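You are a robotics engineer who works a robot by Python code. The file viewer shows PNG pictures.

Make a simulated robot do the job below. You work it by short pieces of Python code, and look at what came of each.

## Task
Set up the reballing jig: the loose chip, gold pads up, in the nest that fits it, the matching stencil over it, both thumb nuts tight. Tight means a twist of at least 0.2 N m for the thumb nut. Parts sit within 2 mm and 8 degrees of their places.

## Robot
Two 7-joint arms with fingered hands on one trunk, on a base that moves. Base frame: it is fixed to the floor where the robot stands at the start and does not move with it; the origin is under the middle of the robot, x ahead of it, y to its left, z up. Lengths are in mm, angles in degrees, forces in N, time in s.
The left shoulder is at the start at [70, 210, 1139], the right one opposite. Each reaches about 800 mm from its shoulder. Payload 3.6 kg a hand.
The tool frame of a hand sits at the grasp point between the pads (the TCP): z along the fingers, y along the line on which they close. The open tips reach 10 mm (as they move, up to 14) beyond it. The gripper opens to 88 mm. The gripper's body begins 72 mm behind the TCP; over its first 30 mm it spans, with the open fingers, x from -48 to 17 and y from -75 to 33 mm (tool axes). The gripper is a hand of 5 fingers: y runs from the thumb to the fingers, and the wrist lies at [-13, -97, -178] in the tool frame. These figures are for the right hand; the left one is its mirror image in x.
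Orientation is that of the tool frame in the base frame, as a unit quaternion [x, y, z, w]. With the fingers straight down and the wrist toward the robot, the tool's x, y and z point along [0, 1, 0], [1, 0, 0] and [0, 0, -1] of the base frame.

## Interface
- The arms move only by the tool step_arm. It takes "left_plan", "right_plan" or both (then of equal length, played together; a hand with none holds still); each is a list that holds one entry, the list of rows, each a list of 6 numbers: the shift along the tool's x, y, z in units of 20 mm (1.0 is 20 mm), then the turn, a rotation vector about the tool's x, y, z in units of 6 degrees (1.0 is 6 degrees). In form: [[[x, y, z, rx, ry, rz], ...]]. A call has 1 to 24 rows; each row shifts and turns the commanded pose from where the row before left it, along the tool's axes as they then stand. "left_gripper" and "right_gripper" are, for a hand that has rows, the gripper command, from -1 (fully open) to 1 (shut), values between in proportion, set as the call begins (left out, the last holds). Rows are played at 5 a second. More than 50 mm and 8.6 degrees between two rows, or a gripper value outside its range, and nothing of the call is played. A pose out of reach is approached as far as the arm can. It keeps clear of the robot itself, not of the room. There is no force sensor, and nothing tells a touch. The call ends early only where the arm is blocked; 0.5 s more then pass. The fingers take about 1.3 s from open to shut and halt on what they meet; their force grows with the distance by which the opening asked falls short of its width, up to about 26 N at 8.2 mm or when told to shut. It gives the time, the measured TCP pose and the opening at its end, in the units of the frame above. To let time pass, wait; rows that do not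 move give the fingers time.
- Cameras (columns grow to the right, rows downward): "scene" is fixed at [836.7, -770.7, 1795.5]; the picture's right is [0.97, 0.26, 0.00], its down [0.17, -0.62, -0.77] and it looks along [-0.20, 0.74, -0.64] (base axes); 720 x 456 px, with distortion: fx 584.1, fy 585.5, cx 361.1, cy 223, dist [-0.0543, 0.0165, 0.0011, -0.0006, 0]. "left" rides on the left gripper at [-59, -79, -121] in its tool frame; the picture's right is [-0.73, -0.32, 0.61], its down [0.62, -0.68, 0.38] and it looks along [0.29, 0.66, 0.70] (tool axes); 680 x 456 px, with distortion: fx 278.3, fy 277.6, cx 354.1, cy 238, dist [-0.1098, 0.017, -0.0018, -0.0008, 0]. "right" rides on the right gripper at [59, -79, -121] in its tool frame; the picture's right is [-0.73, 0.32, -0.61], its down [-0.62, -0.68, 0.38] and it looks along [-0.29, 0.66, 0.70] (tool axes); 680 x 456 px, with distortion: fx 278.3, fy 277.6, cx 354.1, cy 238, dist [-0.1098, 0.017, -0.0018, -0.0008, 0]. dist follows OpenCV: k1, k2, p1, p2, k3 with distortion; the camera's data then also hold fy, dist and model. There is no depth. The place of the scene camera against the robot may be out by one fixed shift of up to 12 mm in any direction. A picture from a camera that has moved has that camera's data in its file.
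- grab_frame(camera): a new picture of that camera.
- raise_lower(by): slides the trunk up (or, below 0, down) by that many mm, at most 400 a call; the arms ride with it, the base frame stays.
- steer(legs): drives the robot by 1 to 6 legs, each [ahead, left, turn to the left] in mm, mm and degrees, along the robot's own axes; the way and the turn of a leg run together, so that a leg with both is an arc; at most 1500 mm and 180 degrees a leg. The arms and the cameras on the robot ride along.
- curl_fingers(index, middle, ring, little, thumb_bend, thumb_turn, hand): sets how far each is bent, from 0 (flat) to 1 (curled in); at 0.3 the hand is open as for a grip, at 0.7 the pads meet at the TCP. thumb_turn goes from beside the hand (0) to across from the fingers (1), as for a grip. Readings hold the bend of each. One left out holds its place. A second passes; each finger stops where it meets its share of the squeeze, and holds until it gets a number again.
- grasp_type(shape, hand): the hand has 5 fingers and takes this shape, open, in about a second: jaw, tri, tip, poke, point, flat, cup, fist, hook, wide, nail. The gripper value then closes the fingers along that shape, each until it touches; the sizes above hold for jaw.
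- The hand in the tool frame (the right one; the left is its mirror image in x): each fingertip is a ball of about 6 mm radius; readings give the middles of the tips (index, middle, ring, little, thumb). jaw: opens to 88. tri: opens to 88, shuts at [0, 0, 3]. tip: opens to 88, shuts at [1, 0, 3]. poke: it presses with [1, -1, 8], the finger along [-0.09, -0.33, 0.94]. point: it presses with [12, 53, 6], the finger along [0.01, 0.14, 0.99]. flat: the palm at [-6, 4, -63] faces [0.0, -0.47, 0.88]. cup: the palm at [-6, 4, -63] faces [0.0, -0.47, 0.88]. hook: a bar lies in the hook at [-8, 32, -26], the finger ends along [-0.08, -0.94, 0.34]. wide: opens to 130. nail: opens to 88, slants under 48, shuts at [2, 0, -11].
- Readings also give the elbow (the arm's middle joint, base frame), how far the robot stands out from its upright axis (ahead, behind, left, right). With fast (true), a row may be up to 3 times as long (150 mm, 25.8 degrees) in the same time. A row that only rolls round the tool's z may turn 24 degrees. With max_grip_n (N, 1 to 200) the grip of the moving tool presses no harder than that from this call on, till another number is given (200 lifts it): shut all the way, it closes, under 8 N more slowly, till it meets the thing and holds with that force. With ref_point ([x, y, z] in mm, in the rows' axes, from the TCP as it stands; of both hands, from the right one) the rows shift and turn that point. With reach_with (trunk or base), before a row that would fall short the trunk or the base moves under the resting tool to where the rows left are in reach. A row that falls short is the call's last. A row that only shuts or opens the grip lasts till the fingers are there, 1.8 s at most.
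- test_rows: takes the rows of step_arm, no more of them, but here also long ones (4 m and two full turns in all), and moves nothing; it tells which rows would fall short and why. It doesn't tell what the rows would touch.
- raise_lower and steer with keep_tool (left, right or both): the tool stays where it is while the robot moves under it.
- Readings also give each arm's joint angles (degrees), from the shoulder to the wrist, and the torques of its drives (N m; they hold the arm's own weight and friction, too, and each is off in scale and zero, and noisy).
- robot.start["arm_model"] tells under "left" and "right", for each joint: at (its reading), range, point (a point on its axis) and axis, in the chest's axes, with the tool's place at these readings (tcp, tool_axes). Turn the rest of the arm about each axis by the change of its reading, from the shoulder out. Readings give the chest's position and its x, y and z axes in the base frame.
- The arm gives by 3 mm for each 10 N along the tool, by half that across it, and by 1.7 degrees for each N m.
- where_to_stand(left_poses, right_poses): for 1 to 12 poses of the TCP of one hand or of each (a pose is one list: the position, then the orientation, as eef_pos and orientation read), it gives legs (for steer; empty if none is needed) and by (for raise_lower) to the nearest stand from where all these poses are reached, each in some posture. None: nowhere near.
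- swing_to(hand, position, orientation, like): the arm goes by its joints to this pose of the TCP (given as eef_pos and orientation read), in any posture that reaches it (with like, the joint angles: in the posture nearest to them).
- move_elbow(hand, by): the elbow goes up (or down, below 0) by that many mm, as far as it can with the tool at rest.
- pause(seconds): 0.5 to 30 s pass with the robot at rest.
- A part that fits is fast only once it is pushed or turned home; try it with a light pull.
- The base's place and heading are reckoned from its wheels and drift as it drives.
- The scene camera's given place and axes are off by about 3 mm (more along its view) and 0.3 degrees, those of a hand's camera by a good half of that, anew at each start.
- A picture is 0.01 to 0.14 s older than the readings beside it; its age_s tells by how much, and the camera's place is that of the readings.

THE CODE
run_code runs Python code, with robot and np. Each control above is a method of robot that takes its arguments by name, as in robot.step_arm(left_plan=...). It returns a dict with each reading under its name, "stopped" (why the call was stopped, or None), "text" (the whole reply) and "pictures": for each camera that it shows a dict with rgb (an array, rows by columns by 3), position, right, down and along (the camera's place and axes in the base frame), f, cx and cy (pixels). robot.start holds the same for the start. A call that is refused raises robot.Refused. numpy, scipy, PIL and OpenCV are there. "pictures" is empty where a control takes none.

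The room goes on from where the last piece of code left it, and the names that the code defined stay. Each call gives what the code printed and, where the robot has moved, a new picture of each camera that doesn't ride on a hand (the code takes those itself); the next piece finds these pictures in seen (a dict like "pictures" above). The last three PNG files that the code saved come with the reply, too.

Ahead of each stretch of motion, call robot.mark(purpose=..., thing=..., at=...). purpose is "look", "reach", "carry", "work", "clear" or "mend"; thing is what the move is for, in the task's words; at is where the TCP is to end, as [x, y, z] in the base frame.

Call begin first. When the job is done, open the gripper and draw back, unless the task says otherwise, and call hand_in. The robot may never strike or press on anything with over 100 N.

Request:
begin()

```text
The code runs in /workdir/runs/start0.
time: 0.0
left_eef_pos: [467.9, 323.6, 1105.8]
left_orientation: [0.707, 0.707, -0.001, 0.0]
left_gripper_width: 87.8
left_shape: jaw
left_bend: [0.3, 0.3, 0.3, 0.3, 0.3, 0.97]
left_fingertips: [[-4.5, 49.3, 1.4], [9.8, 50.1, 2.1], [22.6, 50.4, 0.0], [35.2, 47.9, -16.1], [-0.1, -50.2, 1.0]]
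left_joint angles: [120.1, 78.0, -94.4, 118.8, 83.3, -80.9, 41.5]
left_joint torques: [6.95, -4.13, 5.62, -1.11, -0.52, 0.41, 0.19]
left_elbow: [152.7, 504.3, 1186.2]
right_eef_pos: [535.3, -106.8, 1103.1]
right_orientation: [0.706, 0.708, 0.0, -0.002]
right_gripper_width: 87.5
right_shape: jaw
right_bend: [0.3, 0.3, 0.3, 0.3, 0.3, 0.97]
right_fingertips: [[4.9, 49.1, 2.3], [-8.8, 49.1, 2.5], [-23.6, 49.7, 0.1], [-36.4, 47.8, -16.6], [-0.4, -49.4, 1.5]]
right_joint angles: [115.3, 38.6, -95.0, 106.7, 77.5, -80.9, 69.6]
right_joint torques: [12.71, -1.42, 7.04, -1.42, -0.52, 0.21, 0.02]
right_elbow: [301.7, -380.0, 1248.8]
trunk travel left (down, up): [-675.0, 265.0]
robot x, y, heading: [-2.3, -0.1, -0.2]
stands out: [601.0, 267.0, 572.0, 441.0]
chest position: [4.0, 1.4, 1139.8]
chest axes: [[1.0, 0.0, -0.0025], [0.0, 1.0, -0.0008], [0.0025, 0.0008, 1.0]]
at 0 s; pictures: scene
```

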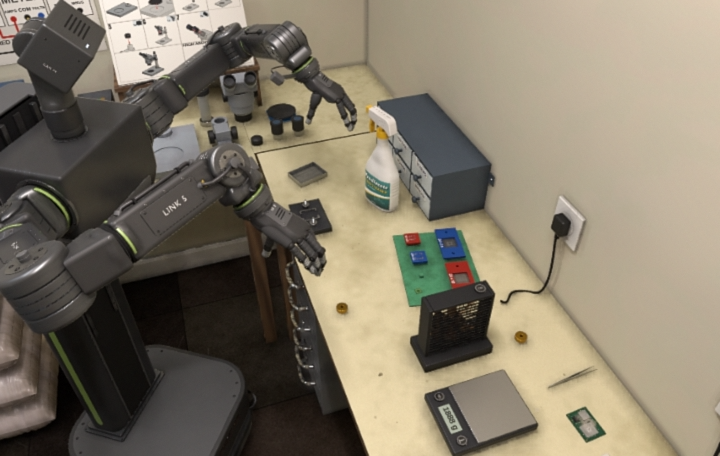

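```python
import numpy as np, cv2
from PIL import Image
print(robot.start.keys())
pics={}
for c in ['scene','left','right']:
    r=robot.grab_frame(camera=c)
    print(r.keys())
    p=r['pictures'][c]
    pics[c]=p
    print({k:v for k,v in p.items() if k!='rgb'})
Image.fromarray(pics['left']['rgb']).resize((1360,912),Image.LANCZOS).save('l.png')
Image.fromarray(pics['right']['rgb']).resize((1360,912),Image.LANCZOS).save('r.png')
Image.fromarray(pics['scene']['rgb'][140:400,260:620]).resize((1440,1040),Image.LANCZOS).save('s.png')
print(robot.start['arm_model'])
```

```text
dict_keys(['stopped', 'text', 'time', 'left_eef_pos', 'left_orientation', 'left_gripper_width', 'left_shape', 'left_bend', 'left_fingertips', 'left_joint angles', 'left_joint torques', 'left_elbow', 'right_eef_pos', 'right_orientation', 'right_gripper_width', 'right_shape', 'right_bend', 'right_fingertips', 'right_joint angles', 'right_joint torques', 'right_elbow', 'trunk travel left (down, up)', 'robot x, y, heading', 'stands out', 'chest position', 'chest axes', 'pictures', 'arm_model'])
dict_keys(['stopped', 'text', 'taken', 'pictures'])
{'position': array([ 836.7, -770.7, 1795.5]), 'right': array([0.9658, 0.2592, 0.    ]), 'down': array([ 0.1665, -0.6202, -0.7666]), 'along': array([-0.1987,  0.7404, -0.6422]), 'f': 584.1, 'cx': 361.1, 'cy': 223.0, 'fy': 585.5, 'dist': array([-0.0543,  0.0165,  0.0011, -0.0006,  0.    ]), 'model': 'radial', 'age_s': 0.115}
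dict_keys(['stopped', 'text', 'taken', 'pictures'])
{'position': array([ 387.8,  267.5, 1227.2]), 'right': array([-0.3229, -0.7272, -0.6057]), 'down': array([-0.6819,  0.6225, -0.3839]), 'along': array([ 0.6563,  0.2891, -0.6969]), 'f': 278.3, 'cx': 354.1, 'cy': 238.0, 'fy': 277.6, 'dist': array([-0.1098,  0.017 , -0.0018, -0.0008,  0.    ]), 'model': 'radial', 'age_s': 0.049}
dict_keys(['stopped', 'text', 'taken', 'pictures'])
{'position': array([ 458.3,  -48. , 1224. ]), 'right': array([ 0.3227, -0.7257,  0.6076]), 'down': array([-0.6826, -0.6232, -0.3818]), 'along': array([ 0.6556, -0.2916, -0.6964]), 'f': 278.3, 'cx': 354.1, 'cy': 238.0, 'fy': 277.6, 'dist': array([-0.1098,  0.017 , -0.0018, -0.0008,  0.    ]), 'model': 'radial', 'age_s': 0.034}
{'left': {'at': [120.13, 77.97, -94.39, 118.85, 83.27, -80.94, 41.48], 'range': [[-66.0, 170.0], [-23.0, 147.0], [-147.0, 147.0], [2.0, 144.0], [-164.0, 164.0], [-81.0, 81.0], [-172.0, 172.0]], 'point': [[67.1, 141.5, 0.4], [67.1, 209.4, 0.5], [83.7, 299.4, 10.2], [148.0, 503.3, 45.3], [228.7, 464.4, 84.0], [364.3, 334.9, 147.7], [397.6, 334.9, 103.9]], 'axis': [[0.0, -1.0, -0.0008], [-0.5042, -0.0007, 0.8636], [-0.18, -0.978, -0.1058], [0.4381, 0.0167, -0.8988], [-0.6846, 0.6541, -0.3216], [-0.5272, -0.7491, -0.4012], [-0.6048, -0.0009, 0.7964]], 'slides': [False, False, False, False, False, False, False], 'tcp': [461.9, 322.4, -29.8], 'tool_axes': [[-0.0004, 1.0, 0.0007], [1.0, 0.0004, 0.0038], [0.0038, 0.0008, -1.0]]}, 'right': {'at': [115.27, 38.57, -95.02, 106.71, 77.5, -80.92, 69.56], 'range': [[-66.0, 170.0], [-23.0, 147.0], [-147.0, 147.0], [2.0, 144.0], [-164.0, 164.0], [-81.0, 81.0], [-172.0, 172.0]], 'point': [[67.1, -143.3, 0.2], [67.1, -211.2, 0.2], [132.1, -268.6, 31.0], [301.2, -379.8, 108.4], [360.4, -304.5, 127.1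], [433.7, -121.3, 143.7], [466.9, -121.2, 99.9]], 'axis': [[0.0, -1.0, -0.0008], [0.4292, 0.0007, -0.9032], [0.7062, -0.6237, 0.3351], [-0.3782, 0.0677, 0.9232], [0.3701, 0.9252, 0.0838], [0.7465, -0.3499, 0.566], [0.6044, 0.0008, -0.7967]], 'slides': [False, False, False, False, False, False, False], 'tcp': [531.2, -108.5, -33.8], 'tool_axes': [[0.0001, 1.0, 0.0011], [1.0, -0.0001, 0.0033], [0.0033, 0.0011, -1.0]]}}
at 0 s; pictures: l.png, r.png, s.png
```

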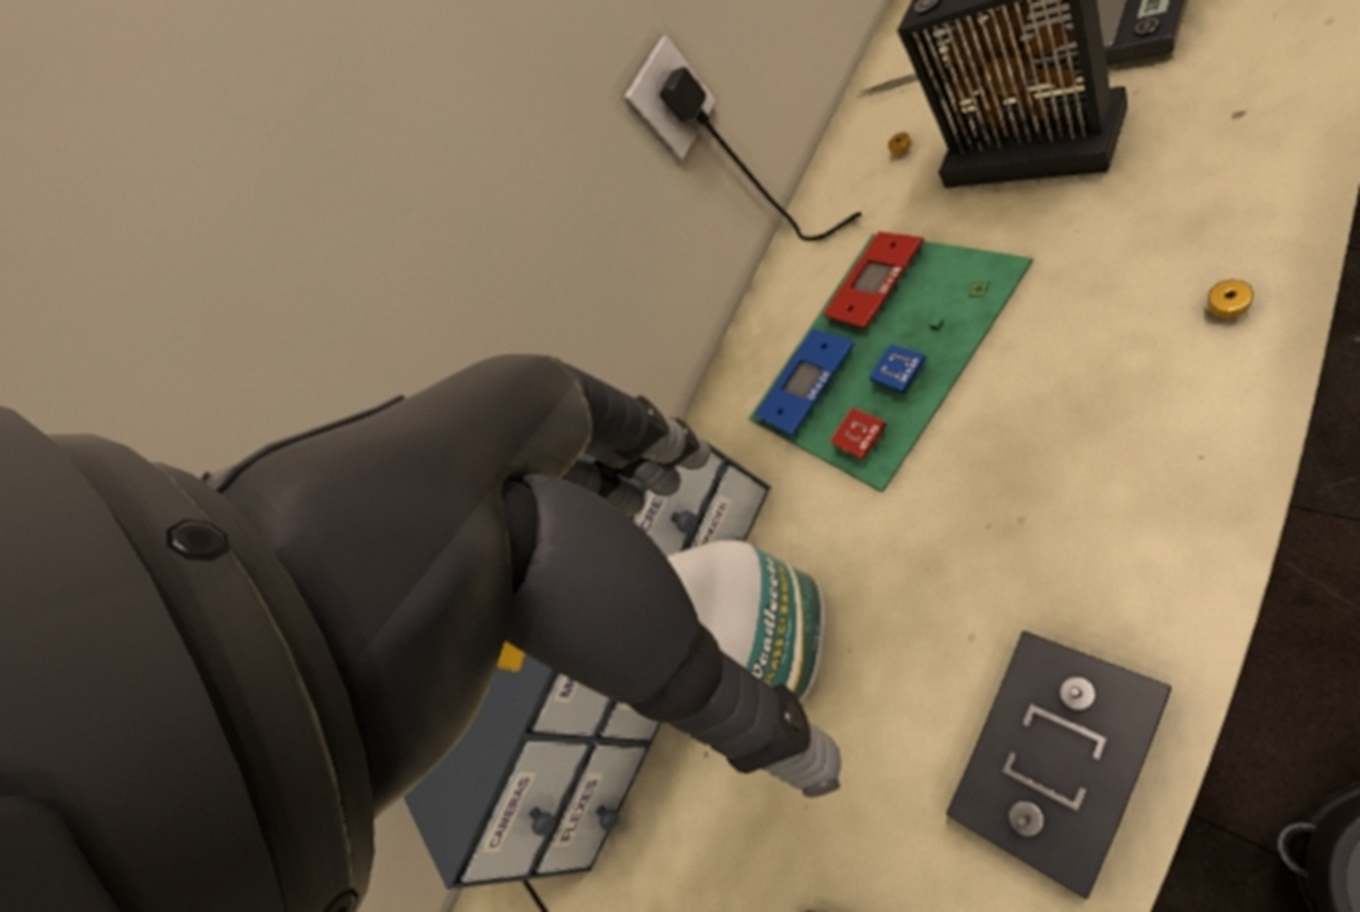

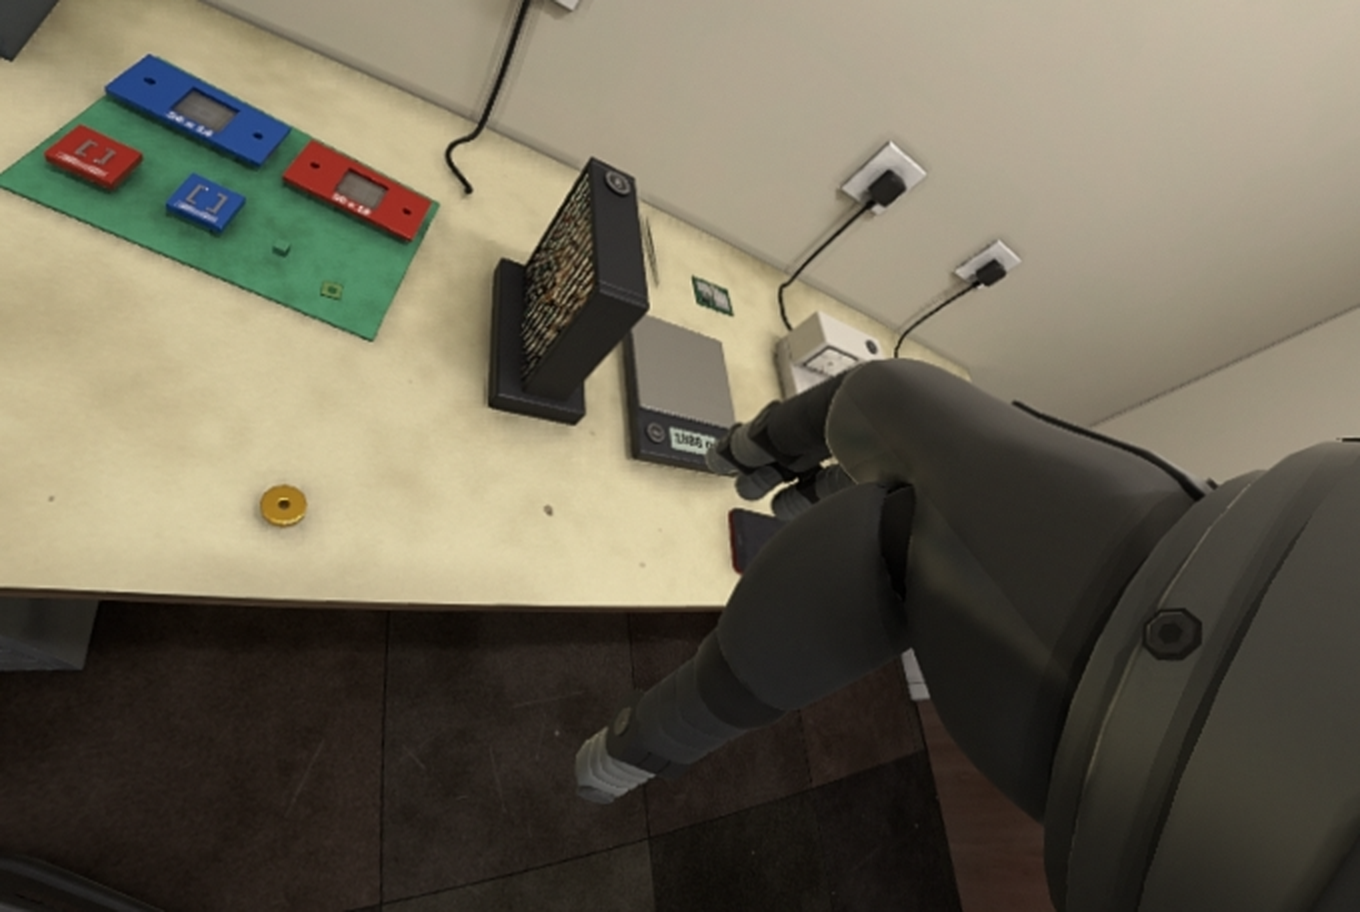

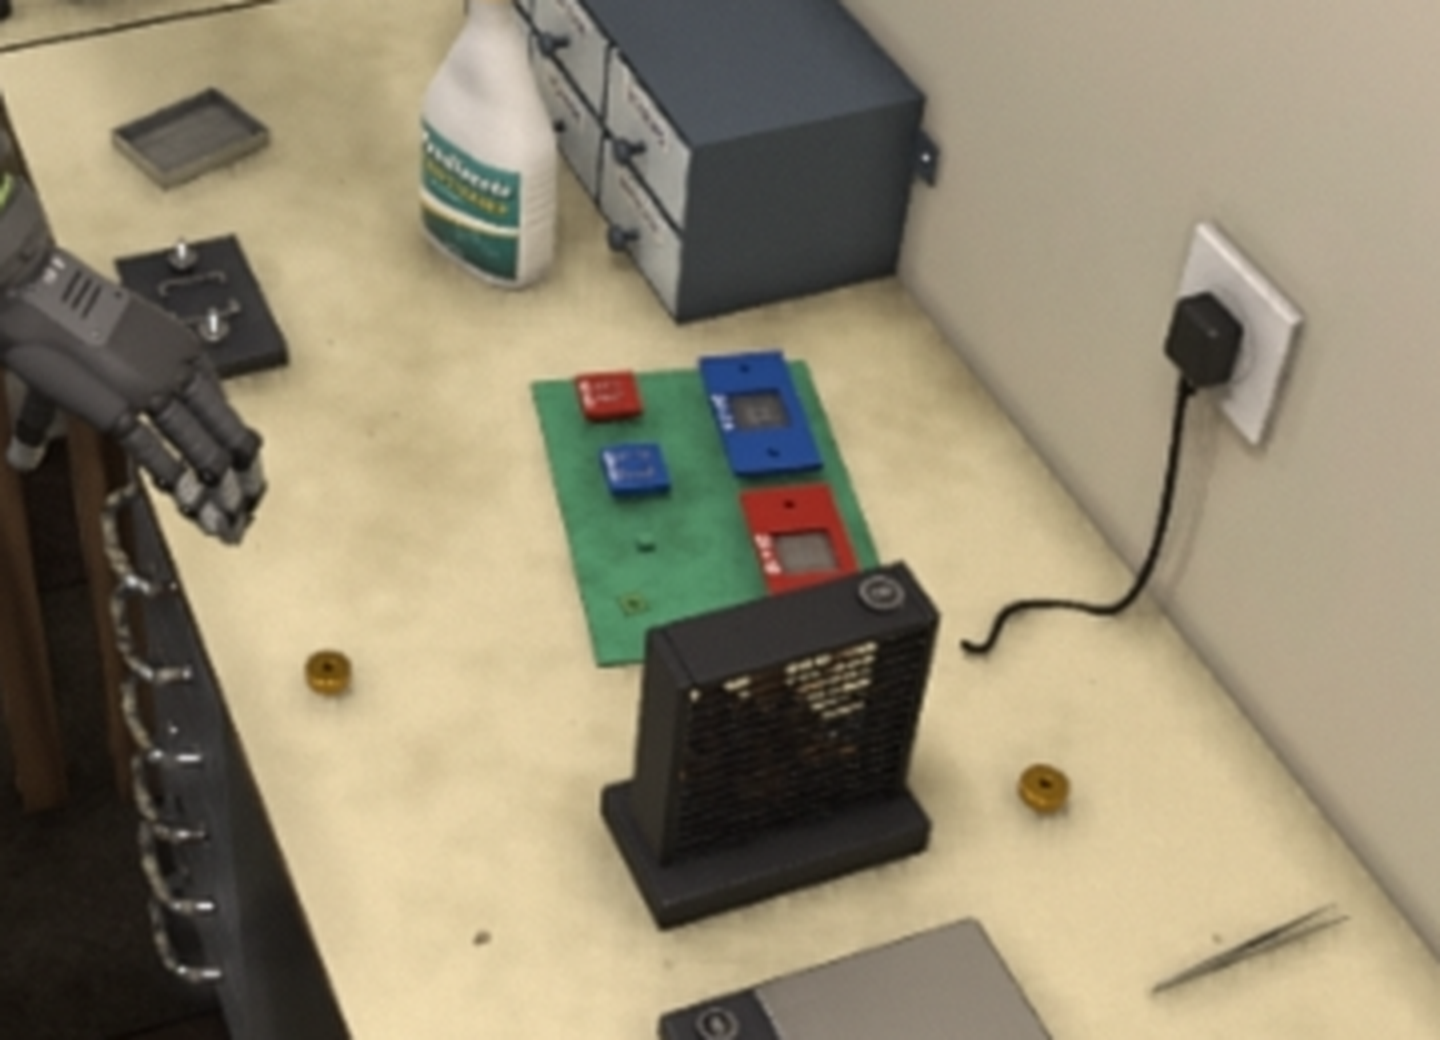

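```python
from scipy.spatial.transform import Rotation as Rot
def K(p): return np.array([[p['f'],0,p['cx']],[0,p.get('fy',p['f']),p['cy']],[0,0,1.]])
def Rc(p):
    M=np.array([p['right'],p['down'],p['along']],float).T
    u,s,vt=np.linalg.svd(M); return u@vt
def ray(p,uv):
    n=cv2.undistortPointsIter(np.array([[uv]],float),K(p),np.array(p['dist'],float),None,None,(3,100,1e-9))[0,0]
    d=Rc(p)@np.array([n[0],n[1],1.]); return np.array(p['position'],float),d/np.linalg.norm(d)
def onz(p,uv,z):
    o,d=ray(p,uv); return o+d*(z-o[2])/d[2]
def proj(p,X):
    X=np.atleast_2d(np.array(X,float)); Y=(X-p['position'])@Rc(p)
    uv,_=cv2.projectPoints(Y,np.zeros(3),np.zeros(3),K(p),np.array(p['dist'],float)); return uv[:,0]
def tri(obs):
    A=np.zeros((3,3));b=np.zeros(3);rs=[]
    for p,uv in obs:
        o,d=ray(p,uv);M=np.eye(3)-np.outer(d,d);A+=M;b+=M@o;rs.append((o,M))
    X=np.linalg.solve(A,b); return X,[round(float(np.linalg.norm(M@(X-o))),2) for o,M in rs]
def crop(p,x0,y0,x1,y1,s,name,grid=True):
    im=cv2.resize(p['rgb'][y0:y1,x0:x1],None,fx=s,fy=s,interpolation=cv2.INTER_CUBIC)
    im=np.ascontiguousarray(im)
    if grid:
        st=10 if s>=6 else 20
        for x in range((x0//st+1)*st,x1,st):
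            X=int((x-x0+.5)*s); cv2.line(im,(X,0),(X,8),(255,255,0),1); cv2.putText(im,str(x),(X-12,20),0,.4,(255,255,0),1)
        for y in range((y0//st+1)*st,y1,st):
            Y=int((y-y0+.5)*s); cv2.line(im,(0,Y),(8,Y),(255,255,0),1); cv2.putText(im,str(y),(10,Y+4),0,.4,(255,255,0),1)
    Image.fromarray(im).save(name); return im
def ortho(p,x0,x1,y0,y1,z,s=6,name=None,grid=10):
    # top view: picture up = +x, picture left = +y
    xs=x1-(np.arange(int((x1-x0)*s))+.5)/s; ys=y1-(np.arange(int((y1-y0)*s))+.5)/s
    XX,YY=np.meshgrid(xs,ys,indexing='ij')
    P=np.stack([XX.ravel(),YY.ravel(),np.full(XX.size,z)],1)
    Y=(P-p['position'])@Rc(p); a=Y[:,0]/Y[:,2]; b=Y[:,1]/Y[:,2]; r2=a*a+b*b
    k1,k2,p1,p2,k3=p['dist']; f=1+k1*r2+k2*r2*r2
    u=(a*f+2*p1*a*b+p2*(r2+2*a*a))*p['f']+p['cx']; v=(b*f+p1*(r2+2*b*b)+2*p2*a*b)*p['fy']+p['cy']
    im=cv2.remap(p['rgb'],u.reshape(XX.shape).astype('f4'),v.reshape(XX.shape).astype('f4'),cv2.INTER_CUBIC)
    if grid:
        for x in np.arange(np.ceil(x0/grid)*grid,x1,grid):
            r=int((x1-x)*s); cv2.line(im,(0,r),(8,r),(255,255,0),1); cv2.putText(im,str(int(x)),(10,r+4),0,.4,(255,255,0),1)
            for y in np.arange(np.ceil(y0/grid)*grid,y1,grid):
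                cv2.circle(im,(int((y1-y)*s),r),1,(255,0,255),-1)
        for y in np.arange(np.ceil(y0/grid)*grid,y1,grid):
            c=int((y1-y)*s); cv2.line(im,(c,0),(c,8),(255,255,0),1); cv2.putText(im,str(int(y)),(c-12,20),0,.4,(255,255,0),1)
    if name: Image.fromarray(im).save(name)
    return im
P0=pics
crop(P0['right'],0,20,230,180,6,'a.png');crop(P0['left'],365,105,525,255,7,'b.png');crop(P0['left'],460,305,600,456,7,'c.png')
S,L,R=P0['scene'],P0['left'],P0['right']
print('nut1',tri([(L,(614.7,147)),(R,(141.3,251.7))]),tri([(L,(614.7,147)),(R,(141.3,251.7)),(S,(341.5,306.5))]))
print('chip',tri([(L,(488.7,144)),(R,(165.3,144.7))]),tri([(L,(488.7,144)),(R,(165.3,144.7)),(S,(417.7,290.5))]))
print('mat',tri([(L,(515.7,128.7)),(R,(186.7,169.3))]))
print('nut2',tri([(L,(449.3,70.7)),(S,(520.7,335.5))]))
```

```text
nut1 (array([571.83998024,  37.39136554, 837.43753241]), [0.42, 0.42]) (array([571.57964648,  39.7999375 , 842.71743522]), [1.64, 3.88, 4.67])
chip (array([722.39614708, 132.01092087, 829.96956035]), [1.16, 1.16]) (array([721.38578502, 134.03831097, 835.01927519]), [1.48, 4.91, 6.24])
mat (array([713.32766956,  84.26341385, 827.03719045]), [0.36, 0.36])
nut2 (array([952.31178236,  57.79494316, 842.51873557]), [5.55, 5.55])
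at 0 s; pictures: a.png, b.png, c.png
```

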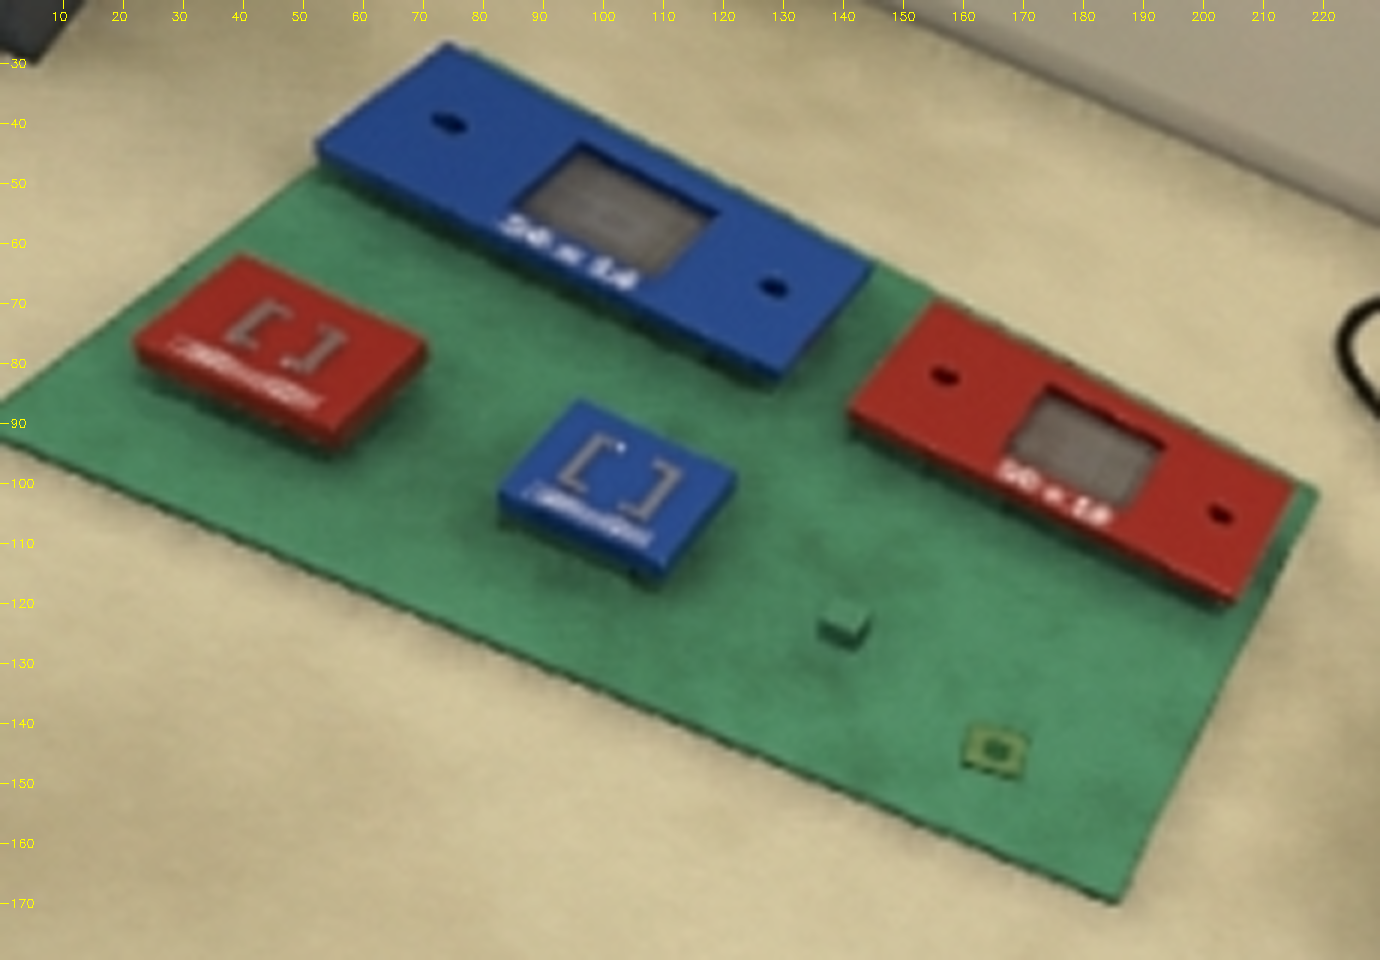

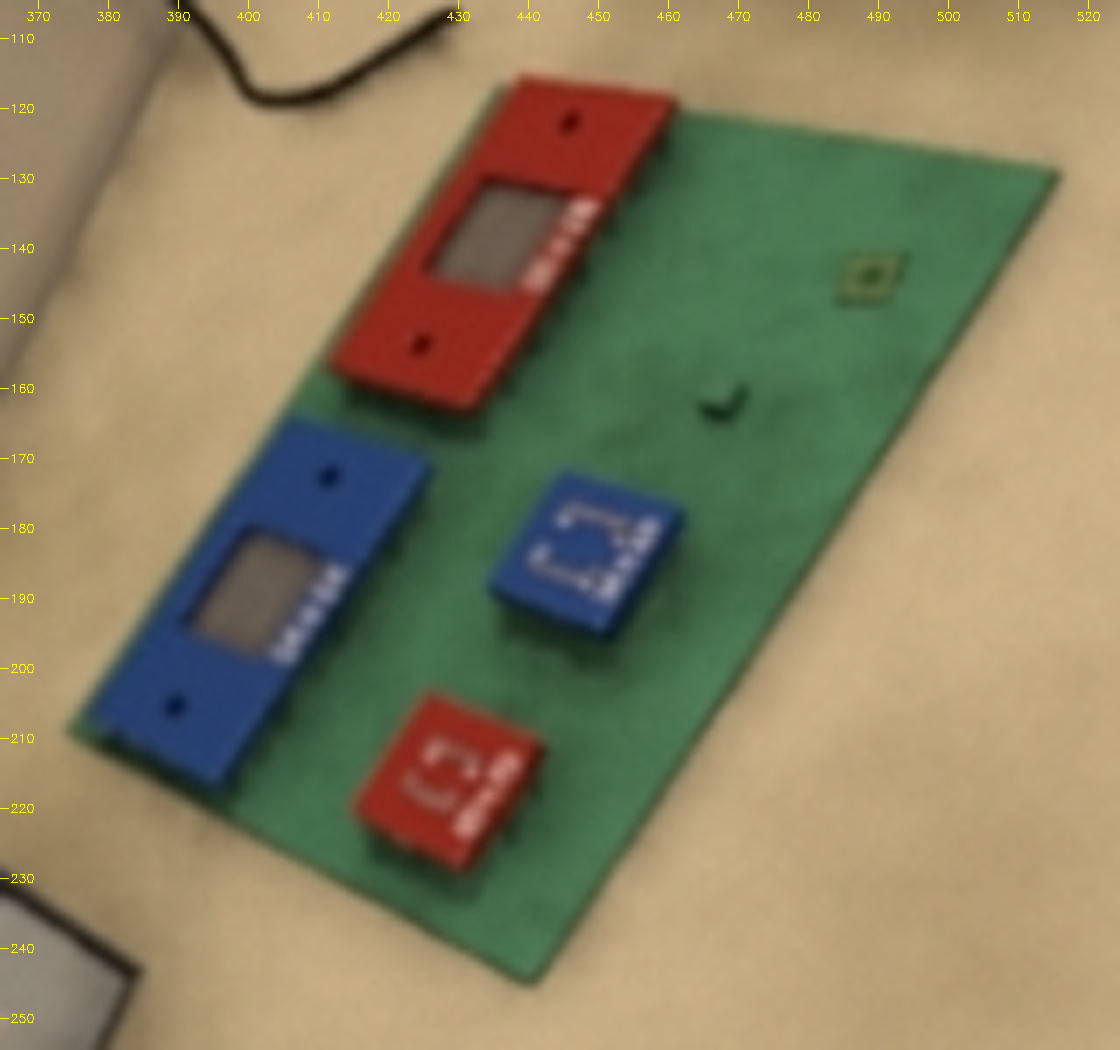

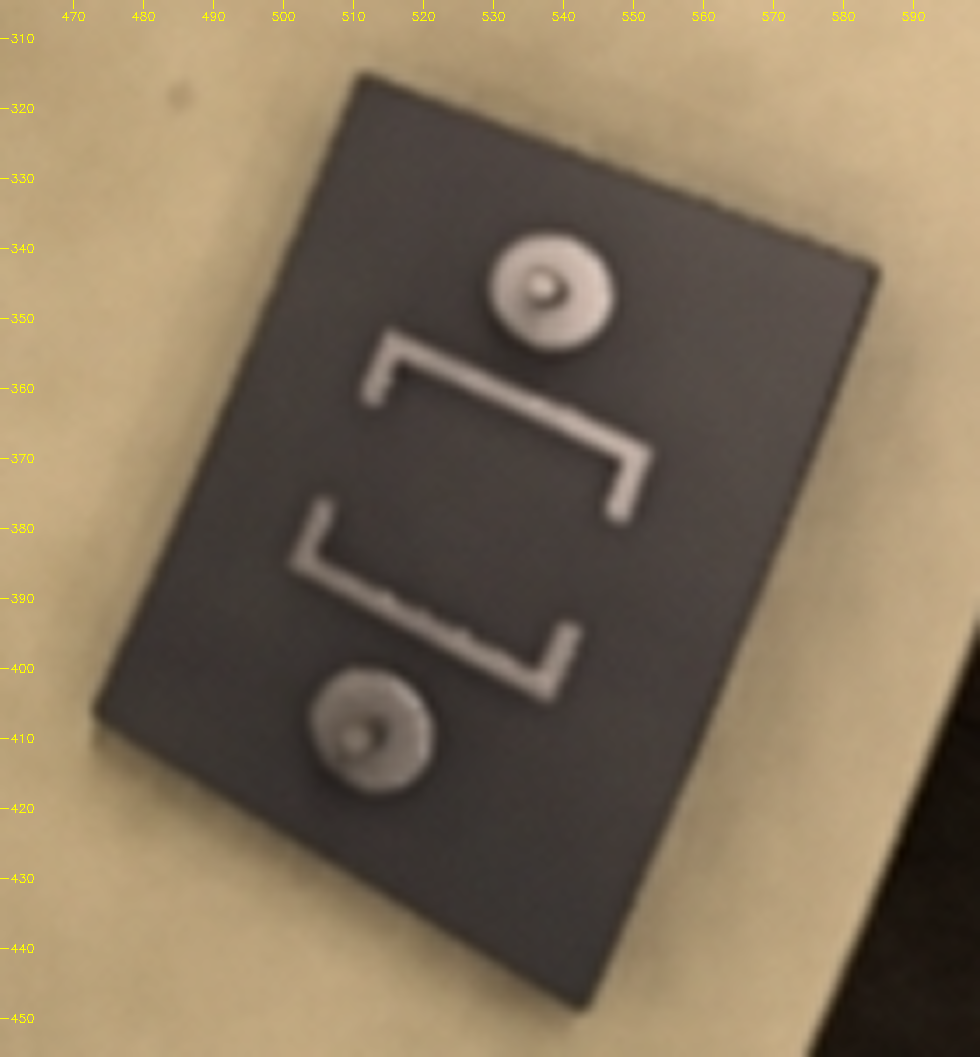

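```python
def px(x,y,x0,y0,s): return (x0+x/s-.5,y0+y/s-.5)
rr=lambda x,y:px(x,y,0,20,6); ll=lambda x,y:px(x,y,365,105,7)
pts={'redst hole R':(ll(570,122),rr(1220,514)),'redst hole L':(ll(421,345),rr(944,376)),
'bluest hole R':(ll(330,476),rr(773,287)),'bluest hole L':(ll(176,706),rr(449,123)),
'rednest far L':(ll(353,805),rr(241,254)),'rednest far R':(ll(427,691),rr(428,345)),'rednest near R':(ll(546,741),rr(333,432)),'rednest near L':(ll(469,858),rr(135,340)),
'bluenest far L':(ll(489,585),rr(579,399)),'bluenest far R':(ll(564,471),rr(738,477)),'bluenest near R':(ll(686,510),rr(661,563)),'bluenest near L':(ll(611,624),rr(499,485)),
'chip':(ll(870,277),rr(996,749)),'mat nearR':(ll(1061,172),rr(1119,902)),'cube':(ll(722,392),rr(845,612)),
}
for k,(a,b) in pts.items():
    X,e=tri([(L,a),(R,b)]);print(k,X.round(1),e)
a=ortho(R,690,870,70,340,830,5,None,20);b=ortho(L,690,870,70,340,830,5,None,20)
Image.fromarray(a).save('a.png');Image.fromarray(b).save('b.png')
ortho(L,420,600,240,420,838,6,'c.png',20);
```

```text
redst hole R [823.8 149.5 843. ] [0.95, 0.95]
redst hole L [796.7 220.1 842.1] [1.09, 1.09]
bluest hole R [781.3 261.5 842.3] [1.05, 1.05]
bluest hole L [754.3 332.1 841.5] [0.91, 0.91]
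rednest far L [686.9 308.9 844.4] [0.94, 0.94]
rednest far R [701.4 277.8 841.7] [1.39, 1.39]
rednest near R [667.  264.  842.8] [0.48, 0.48]
rednest near L [653.5 294.5 845.1] [0.13, 0.13]
bluenest far L [714.3 250.  843.7] [0.58, 0.58]
bluenest far R [728.4 217.6 841.6] [1.0, 1.0]
bluenest near R [693.7 204.7 843.2] [0.17, 0.17]
bluenest near L [680.3 235.5 845.8] [0.35, 0.35]
chip [722.6 132.1 830.1] [0.75, 0.75]
mat nearR [712.1  84.4 826.8] [0.54, 0.54]
cube [720.2 177.3 836.7] [0.09, 0.09]
at 0 s; pictures: a.png, b.png, c.png
```

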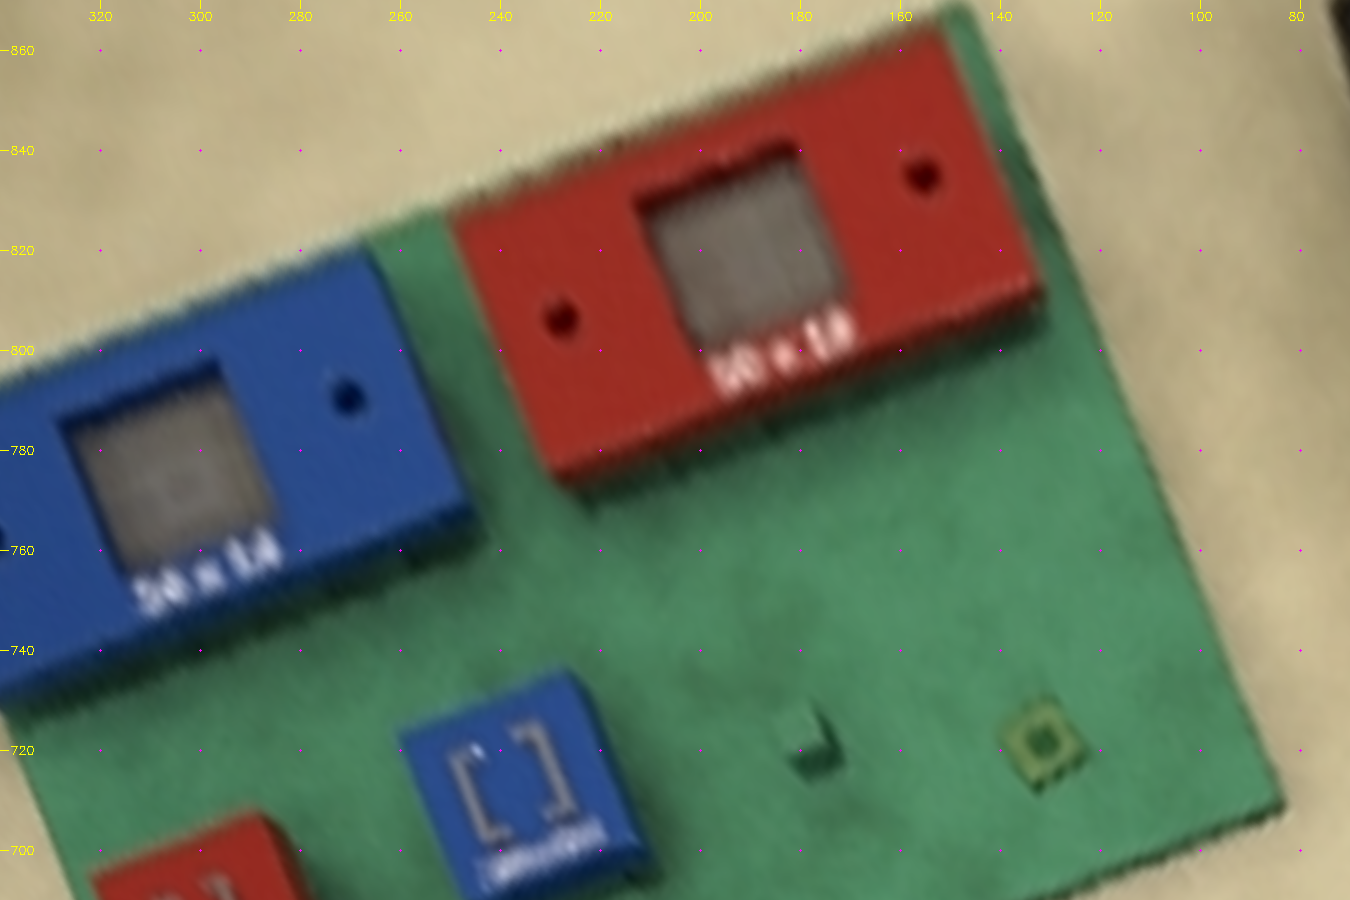

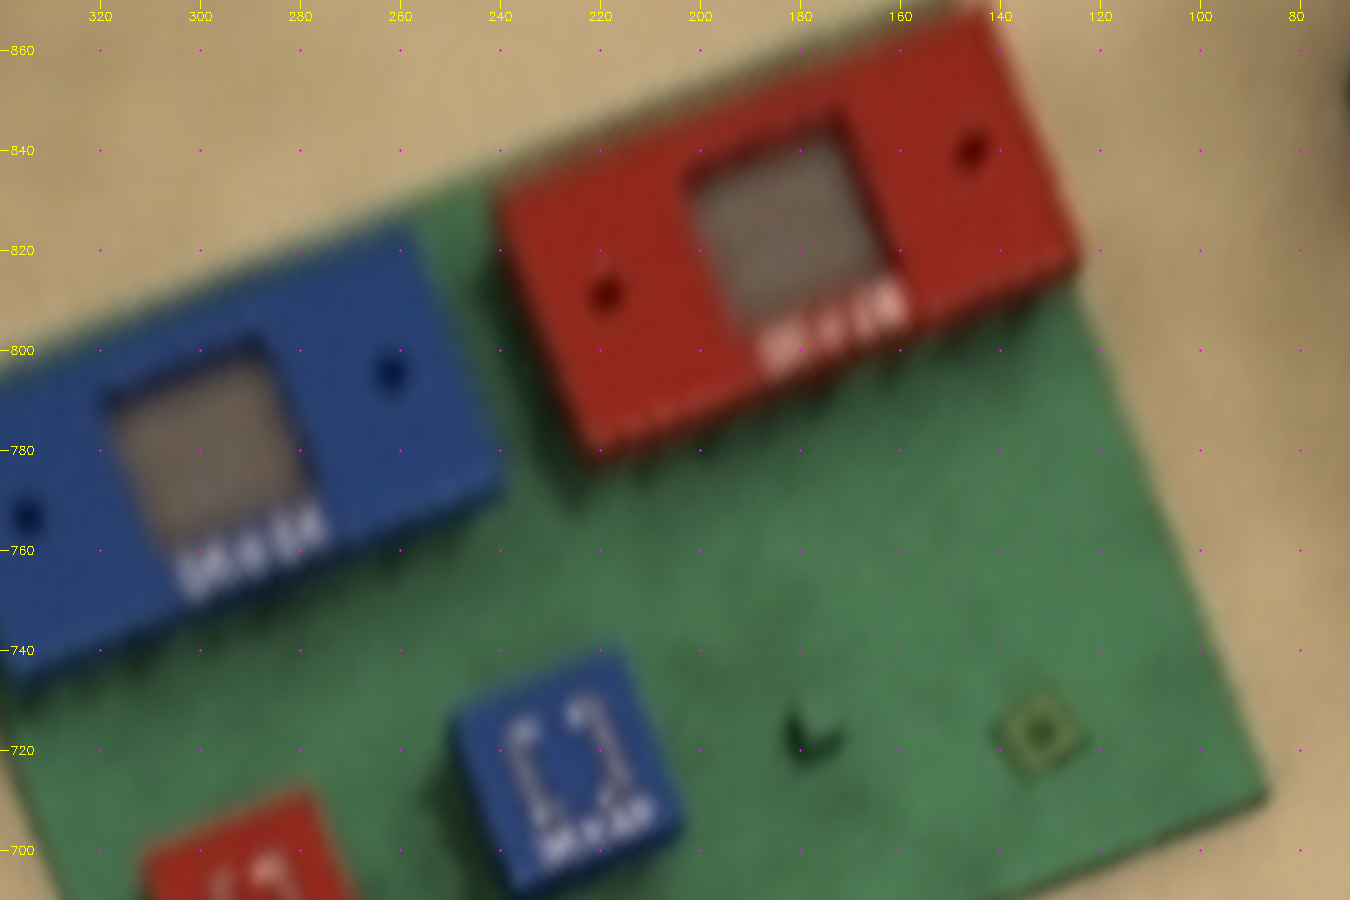

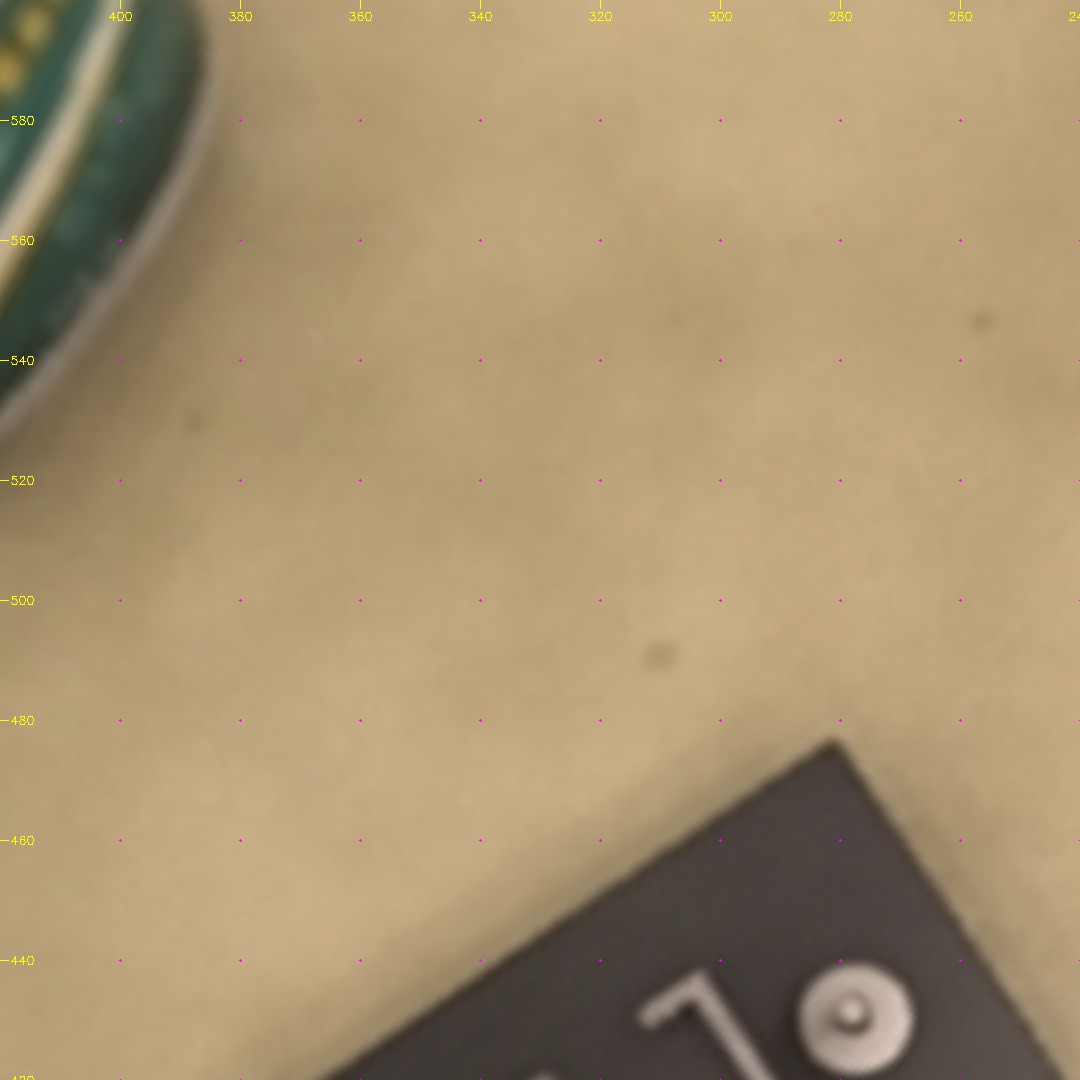

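```python
# scene camera shift from known points
sc={'chip':((417.7,290.5),(722.6,132.1,830.1)),'nut1':((341.5,306.3),(571.8,37.4,837.4)),'bluehole L':((260+744/4-.5,140+369/4-.5),(754.3,332.1,841.5)),'bluehole R':((260+773/4-.5,140+453/4-.5),(781.3,261.5,842.3)),'redhole L':((260+789/4-.5,140+504/4-.5),(796.7,220.1,842.1)),'mat':((260+598/4-.5,140+665/4-.5),(712.1,84.4,826.8))}
from scipy.optimize import least_squares
def f(d):
    S2=dict(S);S2['position']=S['position']+d
    return np.concatenate([proj(S2,X)[0]-uv for uv,X in sc.values()]+[d*0.03])
o=least_squares(f,np.zeros(3));print(o.x,o.fun.round(2))
S2=dict(S);S2['position']=S['position']+o.x
ortho(L,330,500,220,400,838,6,'a.png',20)
ortho(S2,250,1100,-300,650,827,1.3,'b.png',100)
crop(S,280,190,345,245,14,'c.png');
```

```text
[ -2.17835228  -4.45693394 -11.026157  ] [ 0.12 -0.23 -0.36 -0.62  0.4   0.51 -0.03  0.04  0.01  0.33 -0.1   0.08
 -0.07 -0.13 -0.33]
at 0 s; pictures: a.png, b.png, c.png
```

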